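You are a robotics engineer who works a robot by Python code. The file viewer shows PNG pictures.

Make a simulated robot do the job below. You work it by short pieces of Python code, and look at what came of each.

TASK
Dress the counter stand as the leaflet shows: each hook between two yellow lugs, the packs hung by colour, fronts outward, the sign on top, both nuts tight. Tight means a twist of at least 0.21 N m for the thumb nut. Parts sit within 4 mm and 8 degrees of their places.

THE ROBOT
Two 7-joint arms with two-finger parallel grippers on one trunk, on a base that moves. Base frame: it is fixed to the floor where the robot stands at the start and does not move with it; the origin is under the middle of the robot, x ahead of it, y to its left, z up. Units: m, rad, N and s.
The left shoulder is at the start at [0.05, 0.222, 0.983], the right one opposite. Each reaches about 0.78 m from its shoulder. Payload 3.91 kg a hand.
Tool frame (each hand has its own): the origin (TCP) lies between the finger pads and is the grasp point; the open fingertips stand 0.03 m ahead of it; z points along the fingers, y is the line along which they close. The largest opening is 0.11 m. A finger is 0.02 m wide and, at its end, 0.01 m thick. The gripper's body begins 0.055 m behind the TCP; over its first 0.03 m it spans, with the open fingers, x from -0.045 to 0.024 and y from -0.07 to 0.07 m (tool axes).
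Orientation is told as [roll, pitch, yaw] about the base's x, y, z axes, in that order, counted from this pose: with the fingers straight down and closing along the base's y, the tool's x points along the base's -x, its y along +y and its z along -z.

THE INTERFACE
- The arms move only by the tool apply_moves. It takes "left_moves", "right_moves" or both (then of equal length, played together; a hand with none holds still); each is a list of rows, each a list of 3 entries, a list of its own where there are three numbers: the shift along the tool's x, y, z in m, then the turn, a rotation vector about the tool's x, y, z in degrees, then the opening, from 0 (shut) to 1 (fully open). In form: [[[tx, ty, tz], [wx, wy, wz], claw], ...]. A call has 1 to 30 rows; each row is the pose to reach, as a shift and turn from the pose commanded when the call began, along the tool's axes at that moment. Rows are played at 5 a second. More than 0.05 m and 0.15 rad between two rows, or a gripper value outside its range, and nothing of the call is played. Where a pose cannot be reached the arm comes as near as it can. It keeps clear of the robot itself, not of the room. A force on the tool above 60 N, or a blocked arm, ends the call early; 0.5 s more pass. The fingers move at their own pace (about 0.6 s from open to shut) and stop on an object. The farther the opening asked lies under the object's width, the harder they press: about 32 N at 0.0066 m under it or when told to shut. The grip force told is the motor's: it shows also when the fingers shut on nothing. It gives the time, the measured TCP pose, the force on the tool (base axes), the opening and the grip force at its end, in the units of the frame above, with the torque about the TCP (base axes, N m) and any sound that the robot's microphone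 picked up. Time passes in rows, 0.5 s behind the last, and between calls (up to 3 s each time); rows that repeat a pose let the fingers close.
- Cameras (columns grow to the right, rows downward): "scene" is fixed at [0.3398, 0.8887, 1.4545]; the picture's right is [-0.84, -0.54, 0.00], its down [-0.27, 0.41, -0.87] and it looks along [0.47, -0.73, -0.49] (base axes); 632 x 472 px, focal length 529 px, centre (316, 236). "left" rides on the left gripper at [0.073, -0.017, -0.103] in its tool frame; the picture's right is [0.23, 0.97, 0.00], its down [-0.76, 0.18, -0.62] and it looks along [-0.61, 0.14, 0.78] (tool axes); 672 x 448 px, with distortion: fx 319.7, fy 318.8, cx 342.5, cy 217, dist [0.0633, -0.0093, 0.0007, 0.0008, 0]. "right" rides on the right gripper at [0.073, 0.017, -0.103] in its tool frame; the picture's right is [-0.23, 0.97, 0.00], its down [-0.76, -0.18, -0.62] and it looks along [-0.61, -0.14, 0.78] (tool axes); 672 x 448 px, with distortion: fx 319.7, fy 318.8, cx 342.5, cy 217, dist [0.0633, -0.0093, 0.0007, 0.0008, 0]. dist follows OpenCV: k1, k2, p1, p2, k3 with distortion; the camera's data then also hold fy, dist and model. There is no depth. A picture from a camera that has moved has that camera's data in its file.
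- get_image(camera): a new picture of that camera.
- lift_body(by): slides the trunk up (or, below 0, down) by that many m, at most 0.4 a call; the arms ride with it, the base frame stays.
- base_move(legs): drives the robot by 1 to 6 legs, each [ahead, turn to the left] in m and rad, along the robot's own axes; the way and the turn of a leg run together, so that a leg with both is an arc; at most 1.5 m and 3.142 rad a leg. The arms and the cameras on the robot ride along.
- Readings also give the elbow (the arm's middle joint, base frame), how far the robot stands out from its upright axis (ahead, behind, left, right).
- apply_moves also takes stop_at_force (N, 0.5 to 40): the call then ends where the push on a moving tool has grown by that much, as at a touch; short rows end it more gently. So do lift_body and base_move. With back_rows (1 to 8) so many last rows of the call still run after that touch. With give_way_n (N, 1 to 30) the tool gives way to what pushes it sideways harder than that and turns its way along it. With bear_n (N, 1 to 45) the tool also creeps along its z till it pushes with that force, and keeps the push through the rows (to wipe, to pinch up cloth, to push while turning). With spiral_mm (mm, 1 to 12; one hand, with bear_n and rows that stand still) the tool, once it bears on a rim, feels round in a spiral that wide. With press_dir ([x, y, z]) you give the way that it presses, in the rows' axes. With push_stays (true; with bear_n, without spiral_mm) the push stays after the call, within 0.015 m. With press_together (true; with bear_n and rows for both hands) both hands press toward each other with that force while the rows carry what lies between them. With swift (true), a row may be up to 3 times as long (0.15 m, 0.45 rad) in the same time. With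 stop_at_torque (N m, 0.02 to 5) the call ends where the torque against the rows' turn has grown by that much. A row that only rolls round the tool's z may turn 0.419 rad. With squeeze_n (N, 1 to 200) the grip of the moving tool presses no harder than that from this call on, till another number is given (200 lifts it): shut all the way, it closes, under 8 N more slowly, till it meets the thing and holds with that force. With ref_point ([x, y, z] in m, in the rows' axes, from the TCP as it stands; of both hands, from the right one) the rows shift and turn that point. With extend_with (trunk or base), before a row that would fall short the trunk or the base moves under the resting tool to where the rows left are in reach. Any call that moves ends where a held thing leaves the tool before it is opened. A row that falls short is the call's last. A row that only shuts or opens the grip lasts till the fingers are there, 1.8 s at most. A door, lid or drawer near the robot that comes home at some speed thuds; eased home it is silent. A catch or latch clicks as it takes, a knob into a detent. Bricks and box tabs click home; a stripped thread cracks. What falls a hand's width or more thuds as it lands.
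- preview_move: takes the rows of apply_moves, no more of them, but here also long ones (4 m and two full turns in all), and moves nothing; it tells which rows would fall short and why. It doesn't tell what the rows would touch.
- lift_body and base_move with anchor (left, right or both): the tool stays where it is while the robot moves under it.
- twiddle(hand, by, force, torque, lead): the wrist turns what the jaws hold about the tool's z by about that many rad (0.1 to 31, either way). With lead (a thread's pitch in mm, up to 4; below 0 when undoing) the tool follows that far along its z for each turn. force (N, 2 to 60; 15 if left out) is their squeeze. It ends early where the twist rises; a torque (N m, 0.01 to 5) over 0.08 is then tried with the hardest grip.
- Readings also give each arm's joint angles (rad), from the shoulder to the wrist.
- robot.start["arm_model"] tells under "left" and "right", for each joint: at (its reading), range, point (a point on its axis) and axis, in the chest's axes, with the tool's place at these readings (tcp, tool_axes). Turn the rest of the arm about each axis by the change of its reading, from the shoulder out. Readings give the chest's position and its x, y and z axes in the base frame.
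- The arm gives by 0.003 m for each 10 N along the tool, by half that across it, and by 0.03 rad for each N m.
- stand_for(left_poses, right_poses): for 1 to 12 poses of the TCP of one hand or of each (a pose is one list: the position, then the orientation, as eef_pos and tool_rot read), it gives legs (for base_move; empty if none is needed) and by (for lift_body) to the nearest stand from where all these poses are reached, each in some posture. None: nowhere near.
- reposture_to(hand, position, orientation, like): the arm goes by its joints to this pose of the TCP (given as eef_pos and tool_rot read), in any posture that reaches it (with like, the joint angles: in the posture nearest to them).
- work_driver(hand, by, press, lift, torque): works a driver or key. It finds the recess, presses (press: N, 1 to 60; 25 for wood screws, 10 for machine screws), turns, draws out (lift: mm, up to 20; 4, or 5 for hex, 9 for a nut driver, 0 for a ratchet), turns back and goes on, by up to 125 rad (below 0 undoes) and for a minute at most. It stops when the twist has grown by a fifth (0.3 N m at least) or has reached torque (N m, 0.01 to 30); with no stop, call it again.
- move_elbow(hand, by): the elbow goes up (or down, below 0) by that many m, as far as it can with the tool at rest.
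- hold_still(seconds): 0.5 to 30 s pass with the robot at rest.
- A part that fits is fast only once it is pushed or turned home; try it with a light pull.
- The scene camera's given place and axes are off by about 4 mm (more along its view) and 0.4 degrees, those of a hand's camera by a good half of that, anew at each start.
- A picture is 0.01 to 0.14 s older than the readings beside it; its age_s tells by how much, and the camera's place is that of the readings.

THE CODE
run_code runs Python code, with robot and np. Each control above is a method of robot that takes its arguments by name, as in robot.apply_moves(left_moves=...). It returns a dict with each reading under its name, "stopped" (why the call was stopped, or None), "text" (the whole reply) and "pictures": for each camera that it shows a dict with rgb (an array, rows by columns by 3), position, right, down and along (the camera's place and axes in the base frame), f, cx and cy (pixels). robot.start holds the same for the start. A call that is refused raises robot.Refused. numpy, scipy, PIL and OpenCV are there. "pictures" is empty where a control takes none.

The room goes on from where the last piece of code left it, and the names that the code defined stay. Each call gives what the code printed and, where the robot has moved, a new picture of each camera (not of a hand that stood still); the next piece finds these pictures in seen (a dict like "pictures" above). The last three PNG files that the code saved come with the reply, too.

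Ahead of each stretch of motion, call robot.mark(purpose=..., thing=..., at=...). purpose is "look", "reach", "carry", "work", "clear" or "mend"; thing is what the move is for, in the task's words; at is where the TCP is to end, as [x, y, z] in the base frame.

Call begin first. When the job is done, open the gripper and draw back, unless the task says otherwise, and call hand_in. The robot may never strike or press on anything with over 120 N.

Request:
begin()

```text
The code runs in /workdir/runs/start0.
clock: 0.0
left_eef_pos: [0.3872, 0.1127, 1.112]
left_tool_rot: [0.0, 0.0, 0.002]
left_ft_force: [0.1, 0.0, -0.5]
left_wrist_torque: [0.0, 0.0, -0.02]
left_gripper_width: 0.1098
left_gripper_force: 0.1
left_joint angles: [2.306, 0.442, -1.534, 1.374, -0.941, 2.011, -2.049]
left_elbow: [0.2566, 0.3312, 1.1685]
right_eef_pos: [0.244, -0.137, 1.1752]
right_tool_rot: [0.002, -0.001, 0.001]
right_ft_force: [-0.1, 0.2, -0.1]
right_wrist_torque: [-0.03, -0.01, 0.0]
right_gripper_width: 0.1101
right_gripper_force: 0.0
right_joint angles: [2.793, 0.579, -1.737, 1.6, -0.487, 2.011, -1.946]
right_elbow: [0.1422, -0.3677, 1.2249]
trunk travel left (down, up): [-0.225, 0.257]
robot x, y, heading: [-0.0024, 0.0027, 0.003]
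stands out: [0.434, 0.293, 0.395, 0.434]
chest position: [0.0008, -0.0008, 0.984]
chest axes: [[1.0, 0.0, 0.0], [0.0, 1.0, 0.0], [0.0, 0.0, 1.0]]
at 0 s; pictures: scene, right, left
```

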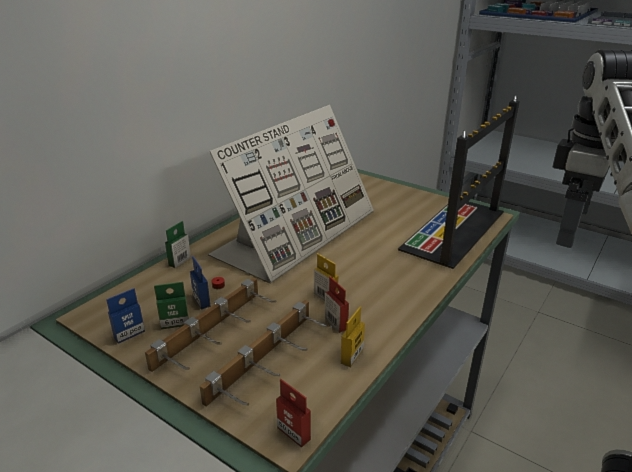

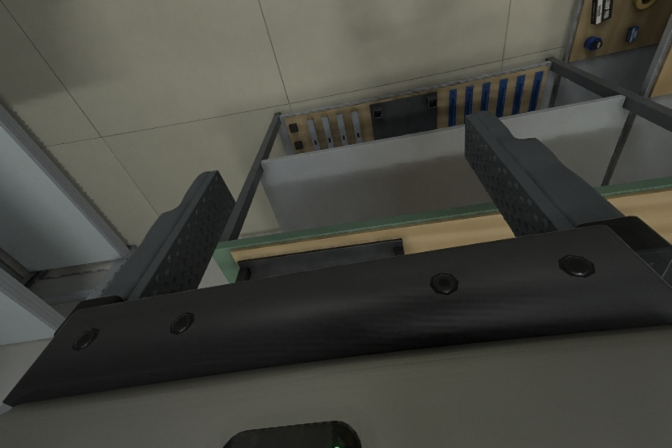

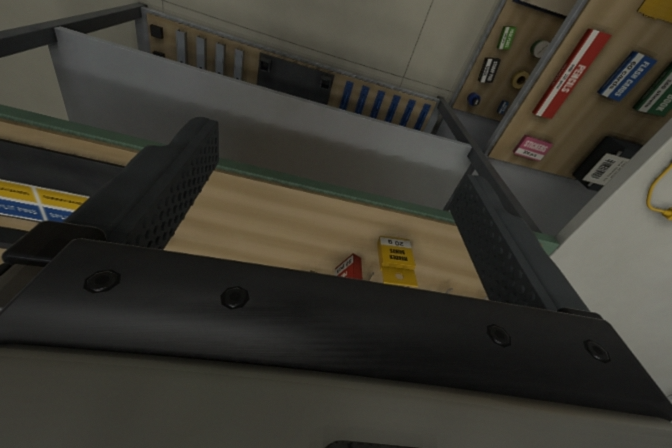

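```python
from PIL import Image
import cv2, json
print(robot.start.keys())
for k,v in robot.start.items():
    if k not in('pictures','text'): print(k, v)
P=robot.start['pictures']
for k,v in P.items():
    print(k,{a:(b if a!='rgb' else b.shape) for a,b in v.items()})
def crop(img,x0,y0,x1,y1,s,name):
    im=Image.fromarray(np.asarray(img).astype(np.uint8)).crop((x0,y0,x1,y1)); im=im.resize((int((x1-x0)*s),int((y1-y0)*s)),Image.BICUBIC); im.save(name)
sc=P['scene']['rgb']
crop(sc,200,95,390,290,6,'a.png')
crop(sc,90,210,380,460,4,'b.png')
crop(sc,385,85,535,280,6,'c.png')
```

```text
dict_keys(['stopped', 'text', 'clock', 'left_eef_pos', 'left_tool_rot', 'left_ft_force', 'left_wrist_torque', 'left_gripper_width', 'left_gripper_force', 'left_joint angles', 'left_elbow', 'right_eef_pos', 'right_tool_rot', 'right_ft_force', 'right_wrist_torque', 'right_gripper_width', 'right_gripper_force', 'right_joint angles', 'right_elbow', 'trunk travel left (down, up)', 'robot x, y, heading', 'stands out', 'chest position', 'chest axes', 'pictures', 'arm_model'])
stopped None
clock 0.0
left_eef_pos [0.3872, 0.1127, 1.112]
left_tool_rot [0.0, 0.0, 0.002]
left_ft_force [0.1, 0.0, -0.5]
left_wrist_torque [0.0, 0.0, -0.02]
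left_gripper_width 0.1098
left_gripper_force 0.1
left_joint angles [2.306, 0.442, -1.534, 1.374, -0.941, 2.011, -2.049]
left_elbow [0.2566, 0.3312, 1.1685]
right_eef_pos [0.244, -0.137, 1.1752]
right_tool_rot [0.002, -0.001, 0.001]
right_ft_force [-0.1, 0.2, -0.1]
right_wrist_torque [-0.03, -0.01, 0.0]
right_gripper_width 0.1101
right_gripper_force 0.0
right_joint angles [2.793, 0.579, -1.737, 1.6, -0.487, 2.011, -1.946]
right_elbow [0.1422, -0.3677, 1.2249]
trunk travel left (down, up) [-0.225, 0.257]
robot x, y, heading [-0.0024, 0.0027, 0.003]
stands out [0.434, 0.293, 0.395, 0.434]
chest position [0.0008, -0.0008, 0.984]
chest axes [[1.0, 0.0, 0.0], [0.0, 1.0, 0.0], [0.0, 0.0, 1.0]]
arm_model {'left': {'at': [2.30558, 0.44174, -1.53432, 1.37375, -0.94073, 2.00992, -2.04937], 'range': [[-1.15192, 2.96706], [-0.40143, 2.56563], [-2.56563, 2.56563], [0.03491, 2.51327], [-2.86234, 2.86234], [-2.00713, 2.00713], [-3.00197, 3.00197]], 'point': [[0.05, 0.1578, 0.0], [0.05, 0.2222, 0.0], [0.1099, 0.2604, 0.0541], [0.2555, 0.3314, 0.1867], [0.306, 0.2694, 0.2366], [0.3879, 0.1123, 0.32], [0.3879, 0.1122, 0.265]], 'axis': [[0.0, -1.0, 0.0], [-0.6705, 0.0, 0.7419], [-0.6707, -0.4275, -0.6061], [0.6816, -0.033, -0.731], [-0.4181, 0.8023, -0.4261], [0.8868, 0.4621, 0.0], [-0.0005, 0.0009, 1.0]], 'slides': [False, False, False, False, False, False, False], 'tcp': [0.388, 0.1121, 0.13], 'tool_axes': [[-1.0, -0.0018, -0.0005], [-0.0018, 1.0, -0.0009], [0.0005, -0.0009, -1.0]]}, 'right': {'at': [2.79165, 0.57893, -1.73678, 1.60117, -0.48625, 2.00992, -1.94534], 'range': [[-1.15192, 2.96706], [-0.40143, 2.56563], [-2.56563, 2.56563], [0.03491, 2.51327], [-2.86234, 2.86234], [-2.00713, 2.00713], [-3.00197, 3.00197]], 'point': [[0.05, -0.1578, 0.0], [0.05, -0.2222, 0.0], [0.0756, -0.2711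, 0.0702], [0.1422, -0.3685, 0.243], [0.1787, -0.3014, 0.2983], [0.2435, -0.1365, 0.3818], [0.2435, -0.1365, 0.3268]], 'axis': [[0.0, -1.0, 0.0], [0.9394, 0.0, -0.3428], [0.2869, -0.5471, 0.7864], [-0.8956, 0.1382, 0.4229], [0.3312, 0.8418, 0.4262], [-0.9306, 0.366, 0.0002], [0.0002, 0.001, -1.0]], 'slides': [False, False, False, False, False, False, False], 'tcp': [0.2436, -0.1363, 0.1918], 'tool_axes': [[-1.0, 0.0002, -0.0002], [0.0002, 1.0, 0.001], [0.0002, 0.001, -1.0]]}}
scene {'position': array([0.3398, 0.8887, 1.4545]), 'right': array([-0.8394, -0.5435,  0.    ]), 'down': array([-0.2687,  0.415 , -0.8693]), 'along': array([ 0.4724, -0.7297, -0.4944]), 'f': 529.0, 'cx': 316.0, 'cy': 236.0, 'age_s': 0.078, 'rgb': (472, 632, 3)}
right {'position': array([ 0.1693, -0.1209,  1.2767]), 'right': array([0.2275, 0.9738, 0.    ]), 'down': array([ 0.7618, -0.178 ,  0.6228]), 'along': array([ 0.6065, -0.1417, -0.7824]), 'f': 319.7, 'cx': 342.5, 'cy': 217.0, 'fy': 318.8, 'dist': array([ 0.0633, -0.0093,  0.0007,  0.0008,  0.    ]), 'model': 'radial', 'age_s': 0.085, 'rgb': (448, 672, 3)}
left {'position': array([0.3142, 0.095 , 1.2167]), 'right': array([-0.2291,  0.9734, -0.0021]), 'down': array([0.7604, 0.1803, 0.624 ]), 'along': array([ 0.6077,  0.1413, -0.7814]), 'f': 319.7, 'cx': 342.5, 'cy': 217.0, 'fy': 318.8, 'dist': array([ 0.0633, -0.0093,  0.0007,  0.0008,  0.    ]), 'model': 'radial', 'age_s': 0.065, 'rgb': (448, 672, 3)}
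at 0 s; pictures: a.png, b.png, c.png
```

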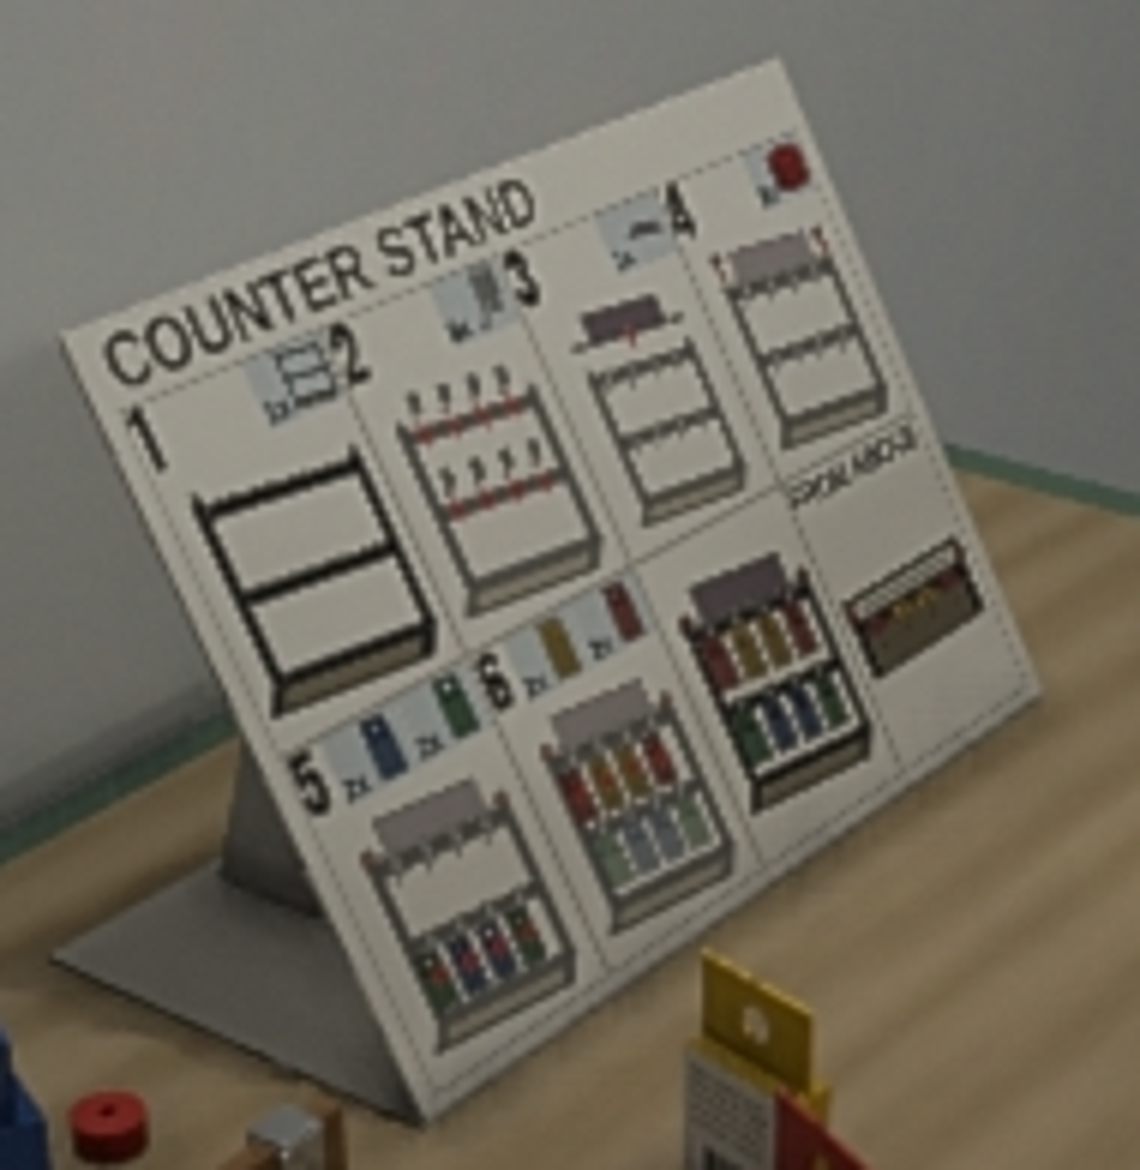

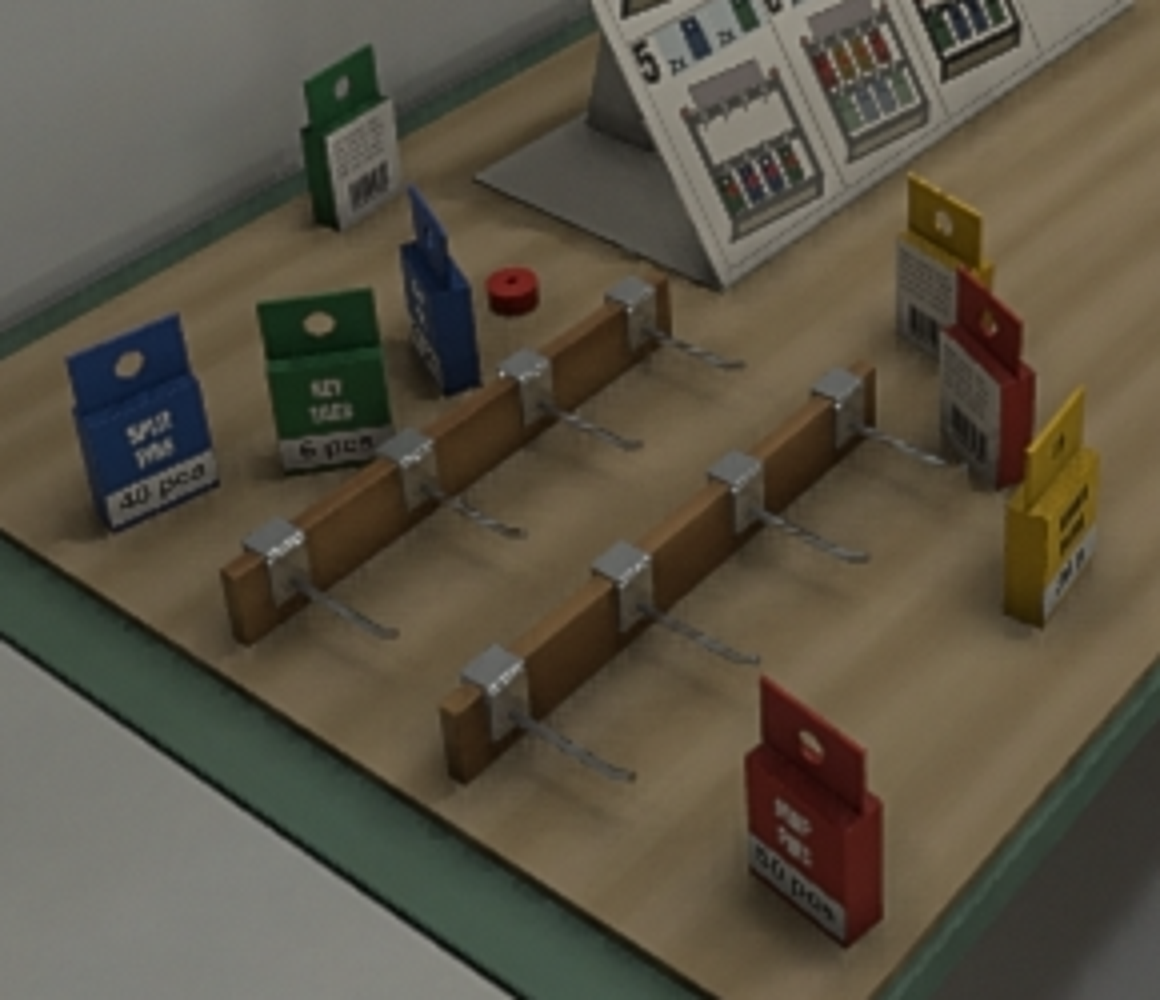

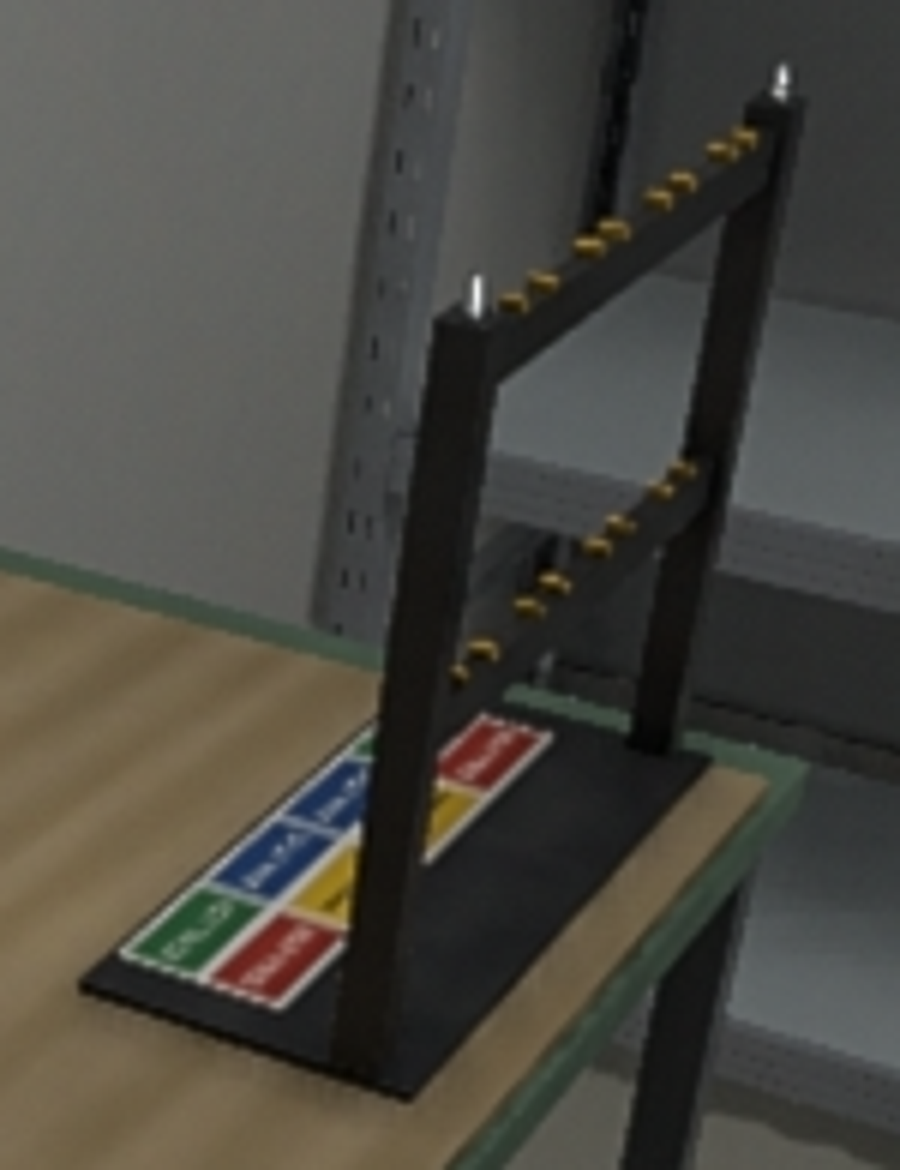

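```python
import numpy as np, pickle
from scipy.spatial.transform import Rotation as Rot
np.set_printoptions(precision=4,suppress=True,linewidth=160)
def camR(c): return np.array([c['right'],c['down'],c['along']],float)
def proj(c,p):
    p=np.atleast_2d(np.array(p,float)); q=(p-c['position'])@camR(c).T
    x=q[:,0]/q[:,2]; y=q[:,1]/q[:,2]
    if c.get('dist') is not None:
        k1,k2,p1,p2,k3=c['dist']; r2=x*x+y*y; f=1+k1*r2+k2*r2**2+k3*r2**3
        x,y=x*f+2*p1*x*y+p2*(r2+2*x*x), y*f+p1*(r2+2*y*y)+2*p2*x*y
    o=np.stack([c['f']*x+c['cx'],c.get('fy',c['f'])*y+c['cy']],1)
    return o[0] if len(o)==1 else o
def ray(c,u,v):
    x=(u-c['cx'])/c['f']; y=(v-c['cy'])/c.get('fy',c['f'])
    if c.get('dist') is not None:
        k1,k2,p1,p2,k3=c['dist']; x0,y0=x,y
        for i in range(30):
            r2=x*x+y*y; f=1+k1*r2+k2*r2**2+k3*r2**3
            x=(x0-2*p1*x*y-p2*(r2+2*x*x))/f; y=(y0-p1*(r2+2*y*y)-2*p2*x*y)/f
    d=np.array([x,y,1.])@camR(c); return d/np.linalg.norm(d)
def onz(c,u,v,z):
    d=ray(c,u,v); return c['position']+d*(z-c['position'][2])/d[2]
def onplane(c,u,v,p0,n):
    d=ray(c,u,v); n=np.array(n,float); return c['position']+d*((np.array(p0)-c['position'])@n)/(d@n)
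def tri(obs):
    A=np.zeros((3,3)); b=np.zeros(3)
    for c,u,v in obs:
        d=ray(c,u,v); M=np.eye(3)-np.outer(d,d); A+=M; b+=M@c['position']
    p=np.linalg.solve(A,b)
    return p,[np.round(proj(c,p)-[u,v],1) for c,u,v in obs]
def getim(cam,n=1):
    ims=[]
    for i in range(n):
        r=robot.get_image(camera=cam); c=r['pictures'][cam]; ims.append(c['rgb'].astype(float))
    c=dict(c); c['rgb']=np.mean(ims,0); return c
from PIL import ImageDraw
def zoom(c,x0,y0,x1,y1,s,name,gain=1.0,grid=0,pts=None,gamma=1.0):
    a=np.asarray(c['rgb'],float)
    a=np.clip(255*(a*gain/255).clip(0,1)**gamma,0,255).astype(np.uint8)
    im=Image.fromarray(a).crop((x0,y0,x1,y1)).resize((int((x1-x0)*s),int((y1-y0)*s)),Image.BICUBIC)
    d=ImageDraw.Draw(im)
    if grid:
        for x in range((x0//grid+1)*grid,x1,grid):
            X=(x-x0+.5)*s; d.line([(X,0),(X,10)],fill=(0,255,255)); d.text((X+2,10),str(x),fill=(0,255,255))
            for y in range((y0//grid+1)*grid,y1,grid):
                Y=(y-y0+.5)*s; d.point([(X,Y),(X+1,Y),(X-1,Y),(X,Y+1),(X,Y-1)],fill=(0,255,255))
        for y in range((y0//grid+1)*grid,y1,grid):
            Y=(y-y0+.5)*s; d.line([(0,Y),(10,Y)],fill=(0,255,255)); d.text((12,Y-5),str(y),fill=(0,255,255))
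    if pts is not None:
        for p in np.atleast_2d(pts):
            X=(p[0]-x0+.5)*s; Y=(p[1]-y0+.5)*s; d.line([(X-4,Y),(X+4,Y)],fill=(255,0,255)); d.line([(X,Y-4),(X,Y+4)],fill=(255,0,255))
    im.save(name)
S0=getim('scene',8); L0=getim('left',4); R0=getim('right',4)
zoom(S0,0,0,632,472,2.4,'a.png',1.5,50)
zoom(L0,0,0,672,320,2.2,'b.png',1.5,50)
zoom(R0,0,0,672,320,2.2,'c.png',1.5,50)
```

```text
at 0 s; pictures: a.png, b.png, c.png
```

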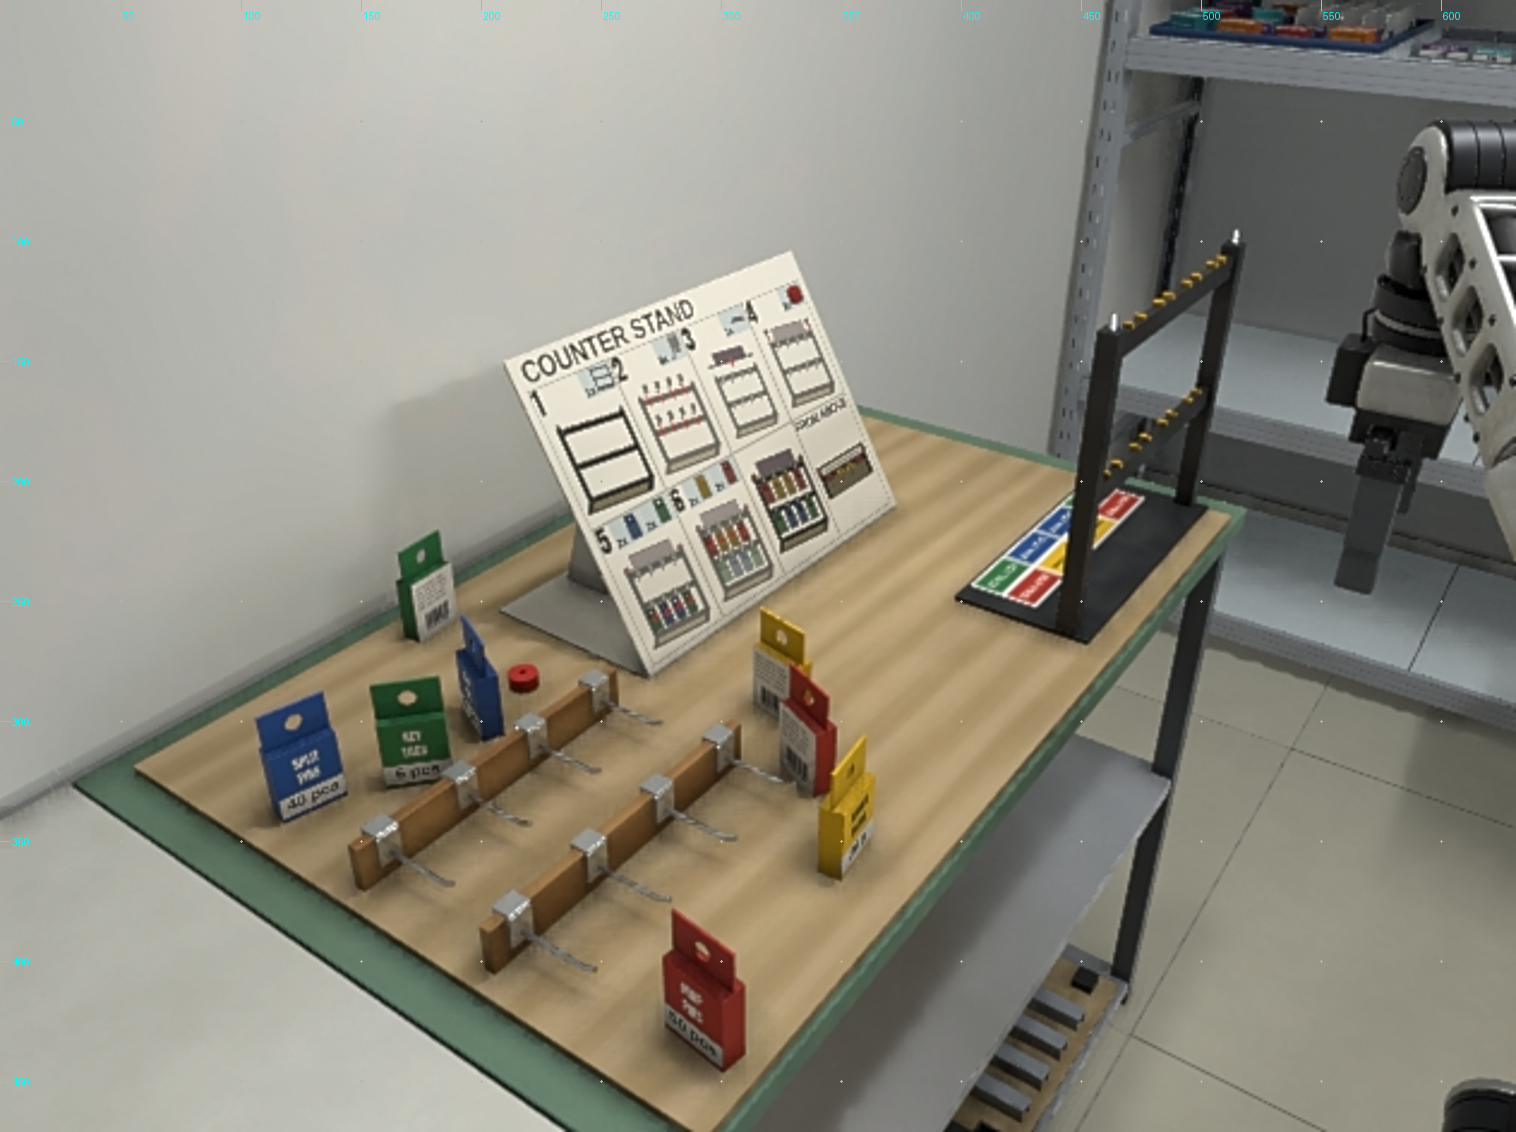

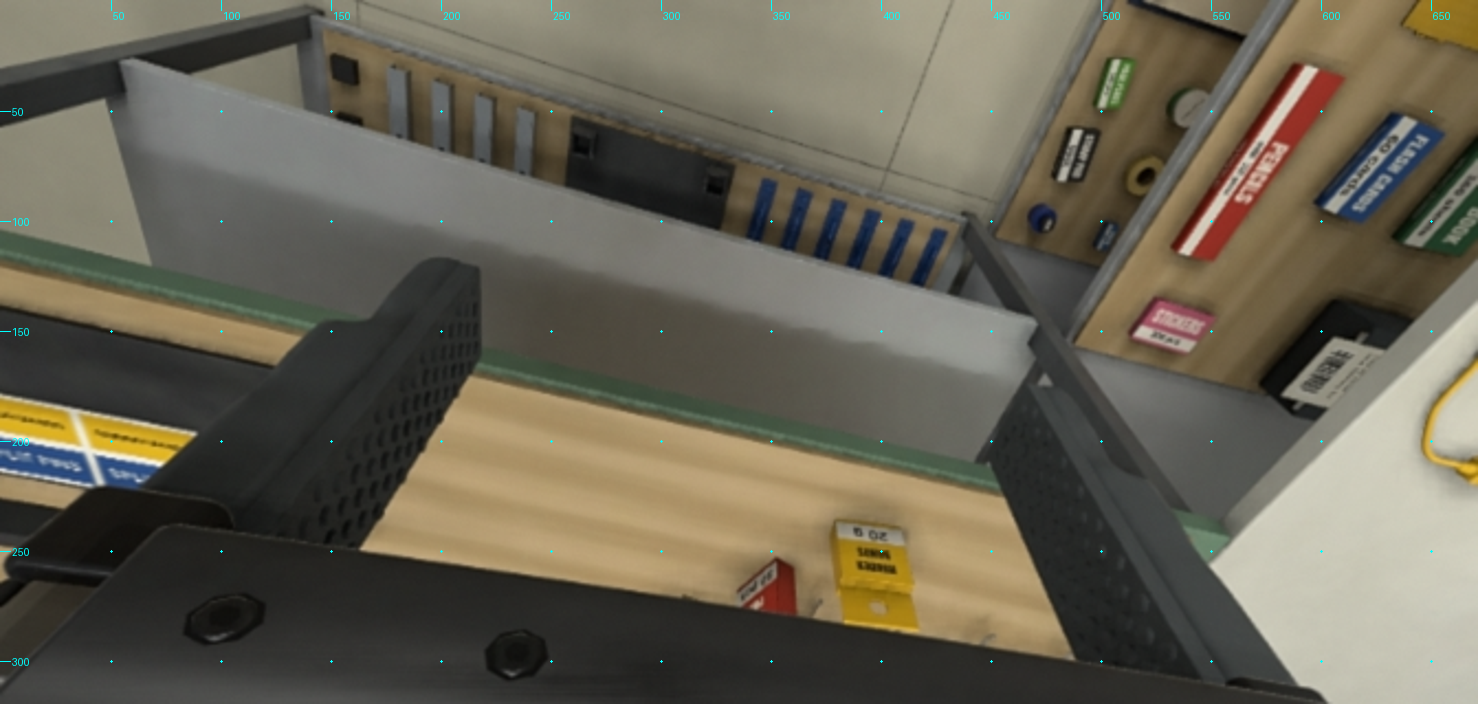

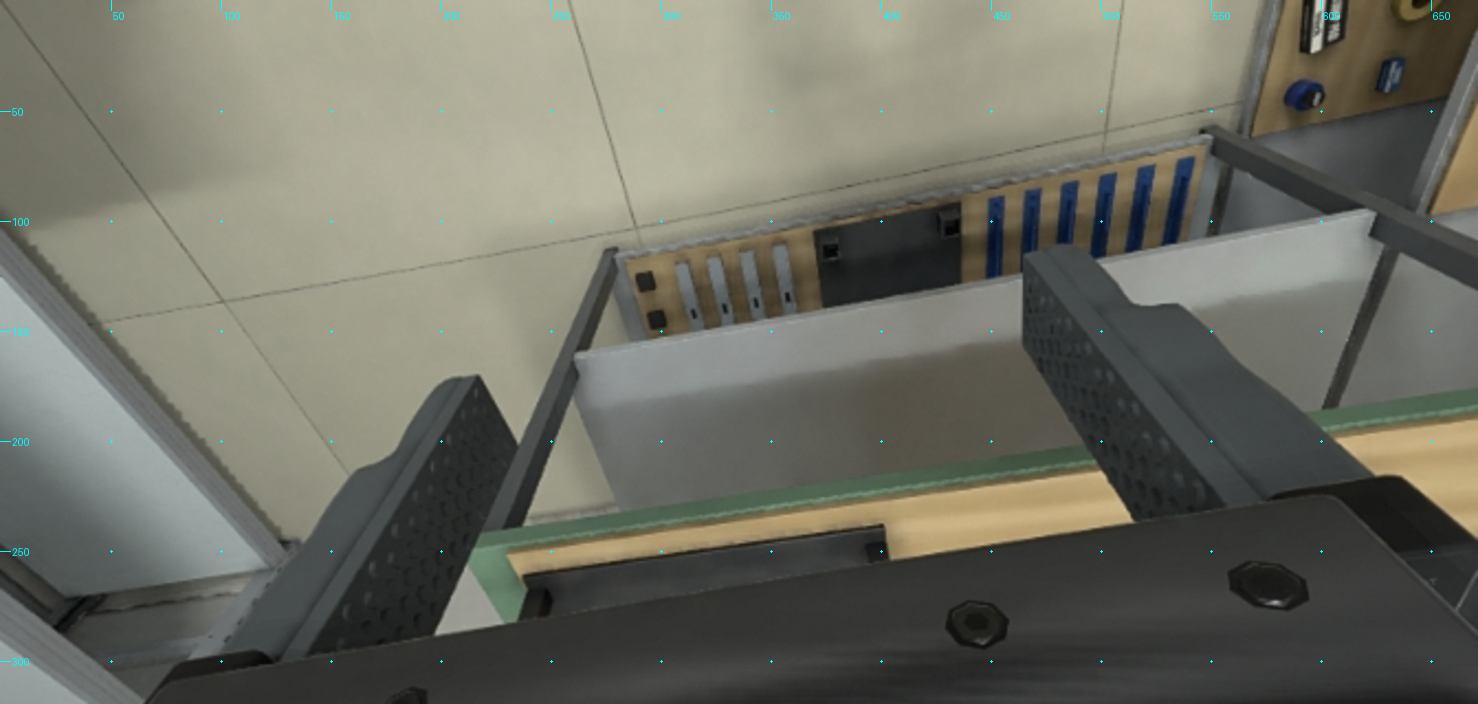

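```python
zoom(S0,385,85,535,280,6,'a.png',1.8,10)
zoom(R0,200,220,420,300,6,'b.png',1.5,10)
zoom(S0,260,230,380,460,5,'c.png',1.8,10)
print(tri([(S0,1090/2.4-.5,641/2.4-.5),(R0,885/2.2-.5,526/2.2-.5)]))
print(tri([(S0,1206/2.4-.5,507/2.4-.5),(R0,524/2.2-.5,576/2.2-.5)]))
print(tri([(S0,1230/2.4-.5,514/2.4-.5),(R0,508/2.2-.5,553/2.2-.5)]))
print(tri([(S0,1246/2.4-.5,511/2.4-.5),(R0,478/2.2-.5,546/2.2-.5)]))
print(tri([(S0,851/2.4-.5,768/2.4-.5),(L0,878/2.2-.5,608/2.2-.5)]))
print(tri([(S0,840/2.4-.5,879/2.4-.5),(L0,908/2.2-.5,526/2.2-.5)]))
```

```text
(array([ 0.6163, -0.1054,  0.8112]), [array([1.2, 2. ]), array([-0.1,  2.6])])
(array([ 0.6078, -0.4521,  0.8047]), [array([0.8, 1.7]), array([-0.3,  2.4])])
(array([ 0.5811, -0.4574,  0.7999]), [array([1.1, 2. ]), array([-0.4,  2.9])])
(array([ 0.5695, -0.4834,  0.7958]), [array([1.1, 2. ]), array([-0.4,  2.9])])
(array([0.6657, 0.264 , 0.8903]), [array([1.2, 2. ]), array([-0.9,  2.3])])
(array([0.6529, 0.294 , 0.8146]), [array([2.1, 3. ]), array([-1.3,  3.2])])
at 0 s; pictures: a.png, b.png, c.png
```

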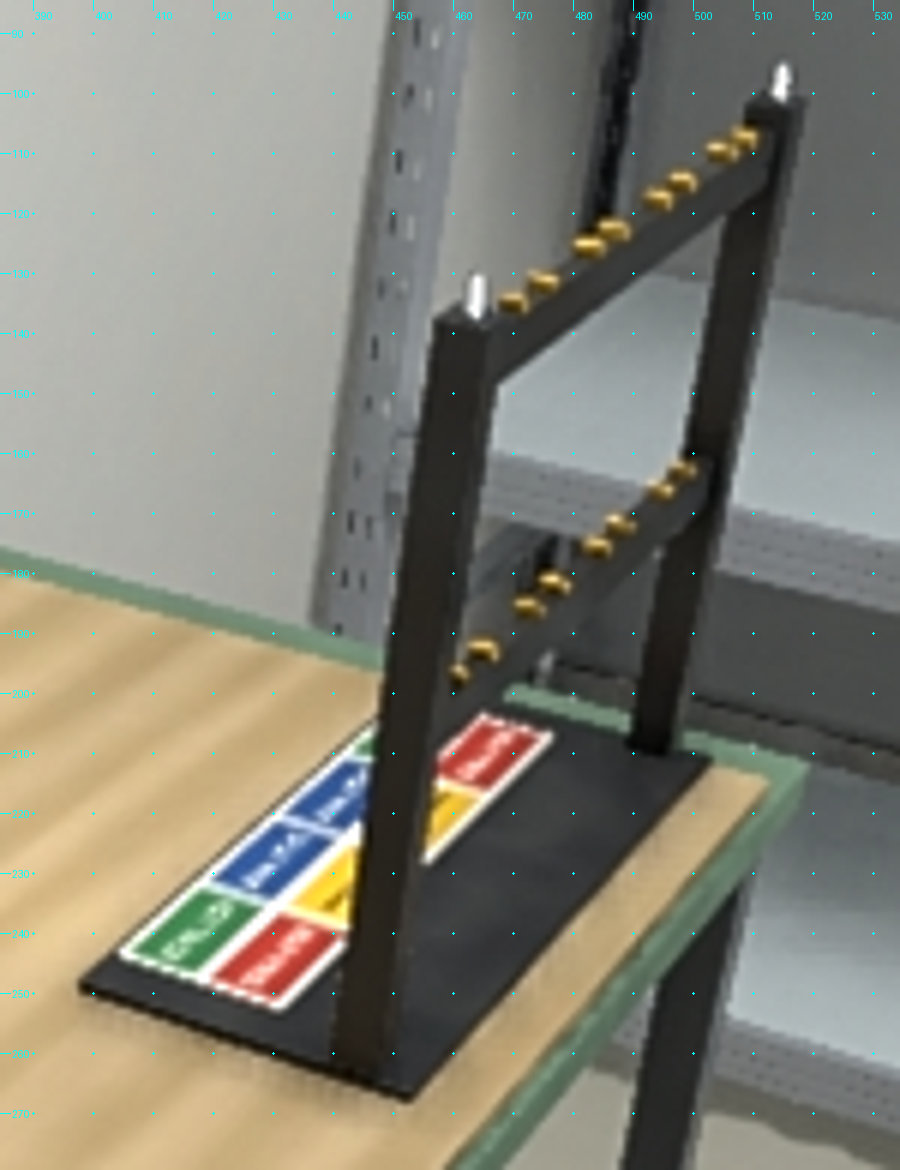

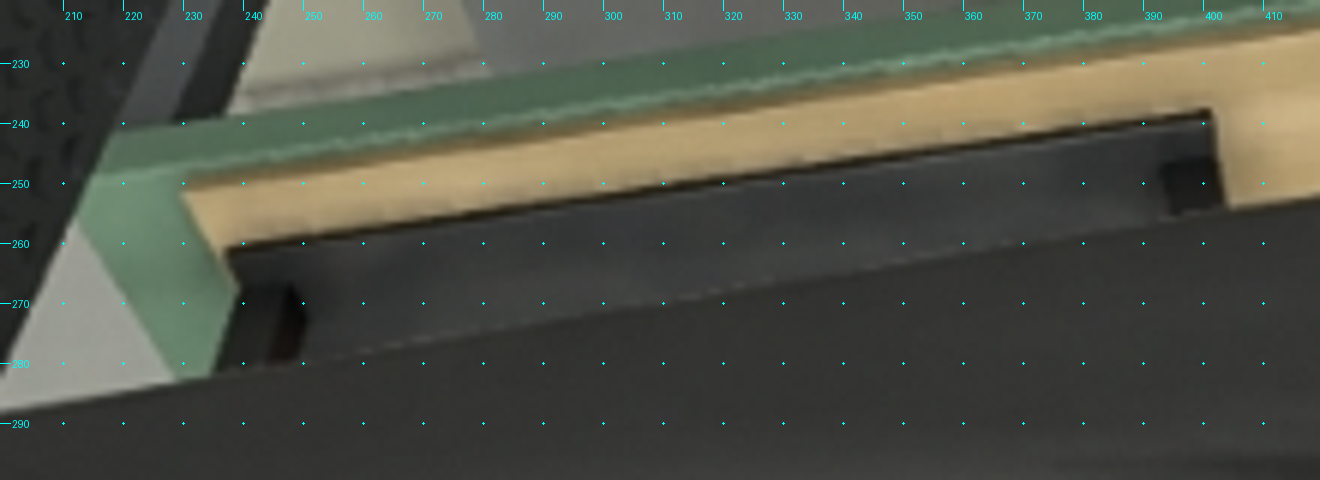

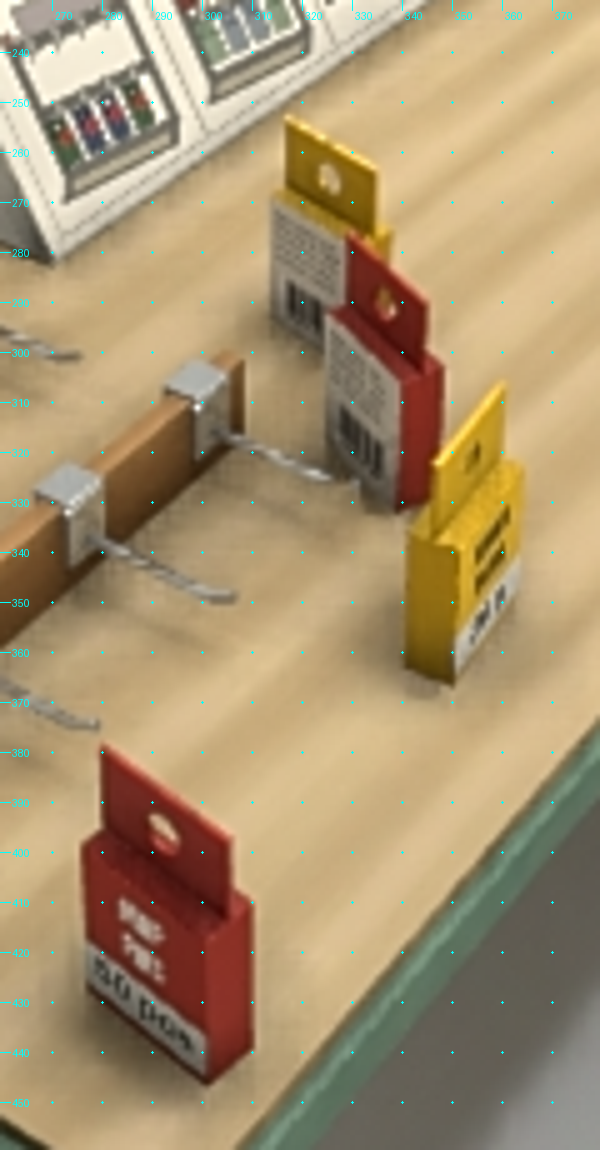

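```python
zt=0.803
def S(px,py): return onz(S0,px/2.4-.5,py/2.4-.5,zt)
for n,p in dict(board_fl=(136,769),board_nr=(1230,514),leafL=(651,677),leafR=(896,505),leaffoot=(500,610),st1=(955,597),st2=(1090,643),st3=(1206,508),
   rack1a=(363,890),rack1b=(618,700),rack2a=(492,972),rack2b=(741,756),nut=(524,686),blue1a=(281,822),blue1b=(347,797),green1a=(385,788),green1b=(451,781),blue2=(490,738),green2a=(420,641),green2b=(456,617),red1a=(667,1026),red1b=(723,1070),red1c=(745,1053),y2=(840,879),y2b=(873,842),red2=(813,795),red2a=(782,772),yel1=(756,706)).items():
    print(n,S(*p))
zoom(L0,0,150,120,240,10,'a.png',1.5)
zoom(S0,395,195,485,260,12,'b.png',1.6)
zoom(S0,205,100,380,285,7,'c.png',1.5)
```

```text
board_fl [1.2074 0.4797 0.803 ]
board_nr [ 0.5857 -0.4615  0.803 ]
leafL [0.9361 0.1478 0.803 ]
leafR [ 0.9104 -0.2779  0.803 ]
leaffoot [1.1302 0.136  0.803 ]
st1 [ 0.7665 -0.129   0.803 ]
st2 [ 0.6238 -0.1213  0.803 ]
st3 [ 0.6125 -0.4618  0.803 ]
rack1a [0.9469 0.4746 0.803 ]
rack1b [0.9389 0.1918 0.803 ]
rack2a [0.816  0.4808 0.803 ]
rack2b [0.8047 0.1988 0.803 ]
nut [1.0226 0.2206 0.803 ]
blue1a [1.056  0.4583 0.803 ]
blue1b [1.0365 0.4106 0.803 ]
green1a [1.0197 0.3866 0.803 ]
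green1b [0.9819 0.3518 0.803 ]
blue2 [0.995  0.2932 0.803 ]
green2a [1.1549 0.2185 0.803 ]
green2b [1.1571 0.1689 0.803 ]
red1a [0.6917 0.4533 0.803 ]
red1b [0.6431 0.4615 0.803 ]
red1c [0.6387 0.4436 0.803 ]
y2 [0.6651 0.2789 0.803 ]
y2b [0.6638 0.2312 0.803 ]
red2 [0.7296 0.209  0.803 ]
red2a [0.7653 0.198  0.803 ]
yel1 [0.8324 0.1335 0.803 ]
at 0 s; pictures: a.png, b.png, c.png
```

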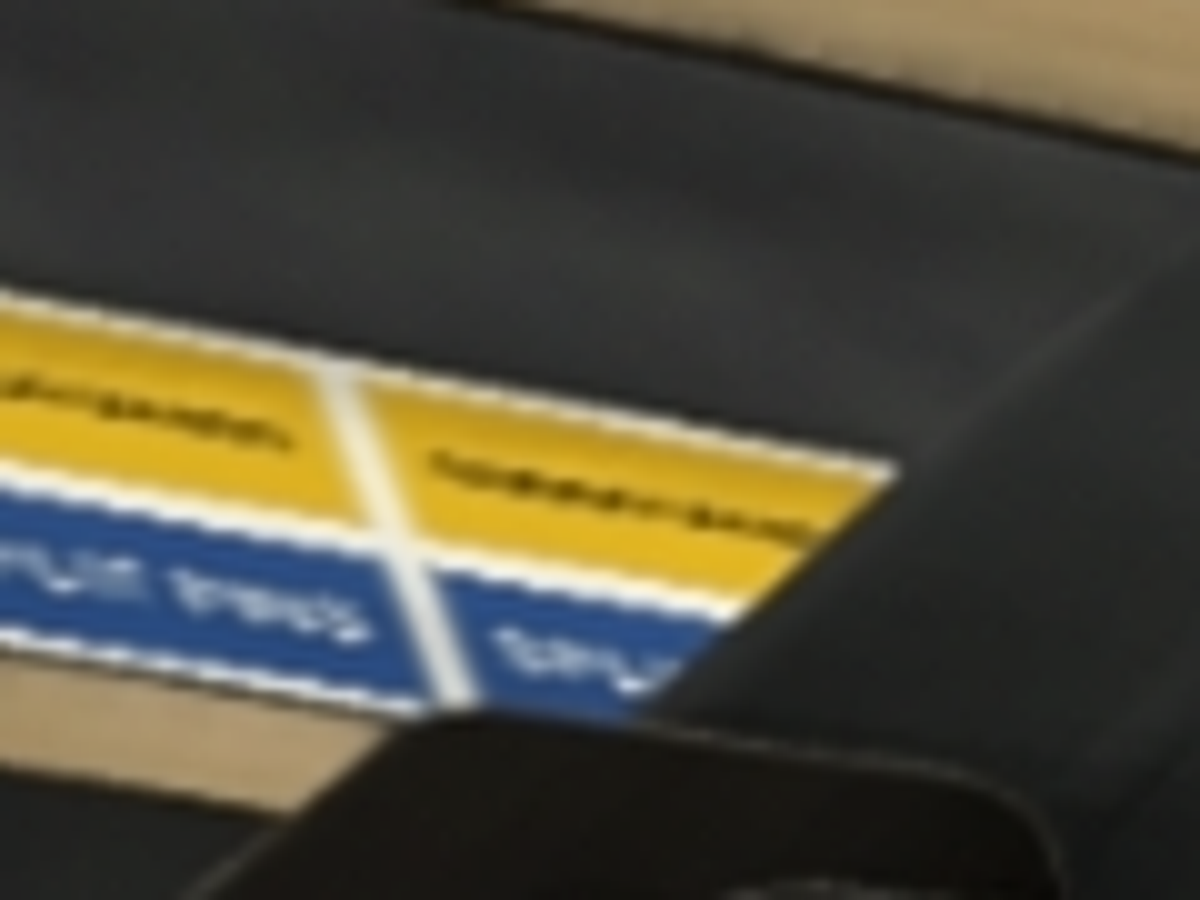

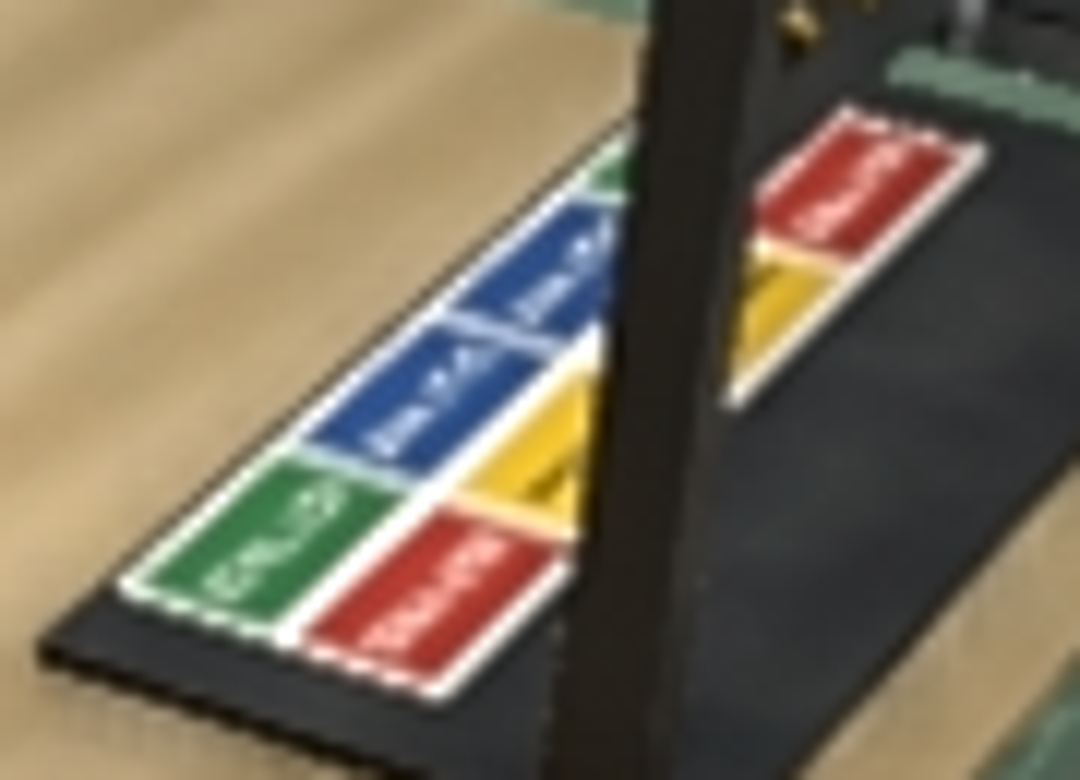

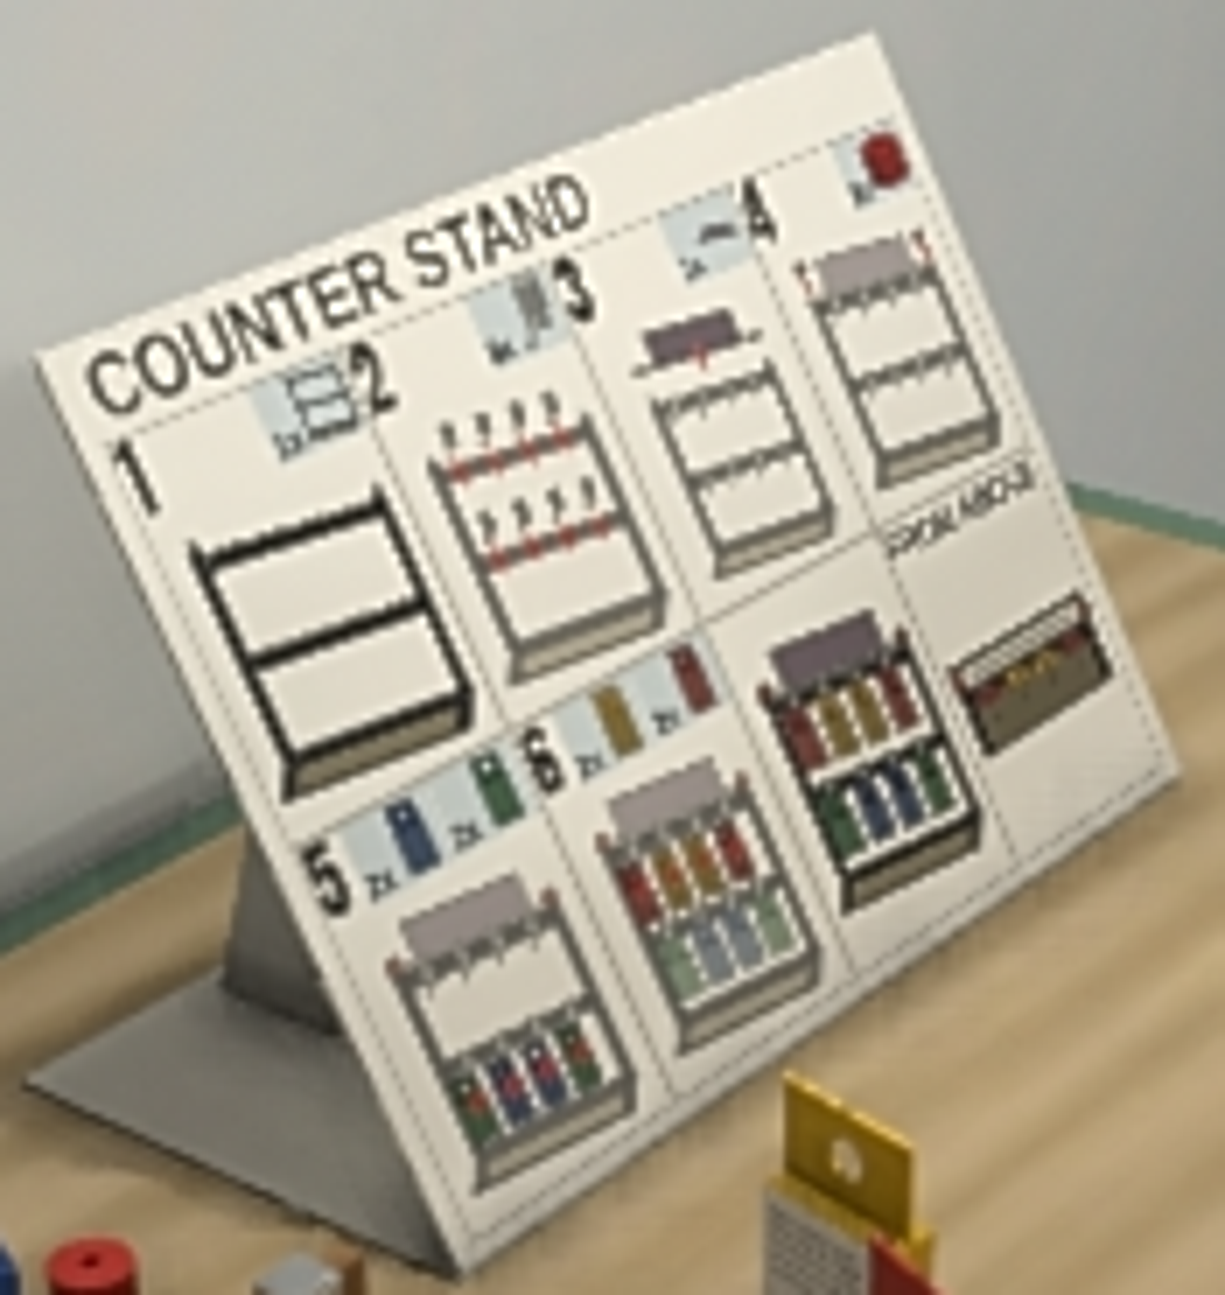

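```python
def Rr(px,py,z): return onz(R0,px/2.2-.5,py/2.2-.5,z)
def Ll(px,py,z): return onz(L0,px/2.2-.5,py/2.2-.5,z)
print('shelf R', Rr(0,235,0.0),Rr(290,545,0.0), Rr(0,235,0.1),Rr(290,545,0.1))
print('shelf scene', onz(S0,1180/2.4,640/2.4,0.05),onz(S0,1516/2.4,735/2.4,0.05))
print('table leg', Rr(612,250,0),Rr(1205,128,0),Ll(310,8,0),Ll(965,212,0))
print('white top', Ll(1225,530,0.8),Ll(1478,260,0.8),Ll(1205,565,0.8), onz(S0,30,327,0.8), onz(S0,205,470,0.8))
print('left shelves', Ll(1000,235,0.08),Ll(1100,0,0.08),Ll(1075,345,0.4),Ll(1290,0,0.4))
# stand
for n,(u,v) in dict(studtopL=(464,130),postL=(463.5,137.5),studtopR=(515,95),postR=(514.5,101)).items():
    print(n,onplane(S0,u,v,[0.64,-0.13,0],[1,-0.033,0]))
for u,v in [(470,135),(475,131.5),(482.5,125.5),(487,122.5),(494.5,117.5),(498,114.5),(504.5,109.5),(508.5,107.5),(465,193),(472.5,185.5),(476.7,181.5),(484,175.5),(487.5,171.5),(494.7,166),(498,162.5)]:
    print(onplane(S0,u,v,[0.64,-0.13,0],[1,-0.033,0]))
# leaflet top
for n,(u,v),y in [('TL',(210,150),0.148),('TR',(330,104.5),-0.278)]:
    print(n,onplane(S0,u,v,[0,y,0],[0.06,1,0]) , onplane(S0,u,v,[0.93,y,0],[0.06,1,0]))
zoom(S0,520,0,632,472,3,'a.png',1.8)
```

```text
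shelf R [ 0.331  -1.5066  0.    ] [ 1.1027 -1.5059  0.    ] [ 0.3183 -1.3981  0.1   ] [ 1.0296 -1.3974  0.1   ]
shelf scene [ 0.7989 -1.3958  0.05  ] [ 0.192  -1.4118  0.05  ]
table leg [ 0.5774 -0.4844  0.    ] [0.6162 0.5225 0.    ] [ 0.5786 -0.4875  0.    ] [0.6196 0.527  0.    ]
white top [0.6036 0.5397 0.8   ] [0.3832 0.5405 0.8   ] [0.6415 0.5487 0.8   ] [1.2342 0.5183 0.8   ] [0.7342 0.5669 0.8   ]
left shelves [0.6208 0.5678 0.08  ] [0.3132 0.5551 0.08  ] [0.643  0.5891 0.4   ] [0.2787 0.5955 0.4   ]
studtopL [ 0.6407 -0.1078  1.1238]
postL [ 0.6406 -0.1112  1.1076]
studtopR [ 0.6298 -0.4388  1.1207]
postR [ 0.6296 -0.4444  1.105 ]
[ 0.6394 -0.1486  1.1023]
[ 0.6384 -0.1772  1.1018]
[ 0.637  -0.2215  1.1028]
[ 0.636 -0.25   1.102]
[ 0.6344 -0.2999  1.1005]
[ 0.6336 -0.3234  1.1015]
[ 0.6321 -0.3696  1.1019]
[ 0.6311 -0.401   1.0993]
[ 0.6386 -0.1734  0.9634]
[ 0.6371 -0.2185  0.9647]
[ 0.6362 -0.2451  0.9649]
[ 0.6346 -0.2948  0.9623]
[ 0.6338 -0.318   0.9645]
[ 0.632  -0.3721  0.9605]
[ 0.6312 -0.3964  0.9617]
TL [1.1445 0.0793 1.0393] [1.0855 0.1387 1.0697]
TR [ 1.0917 -0.3435  1.0497] [ 1.0563 -0.2856  1.0688]
at 0 s; pictures: a.png
```

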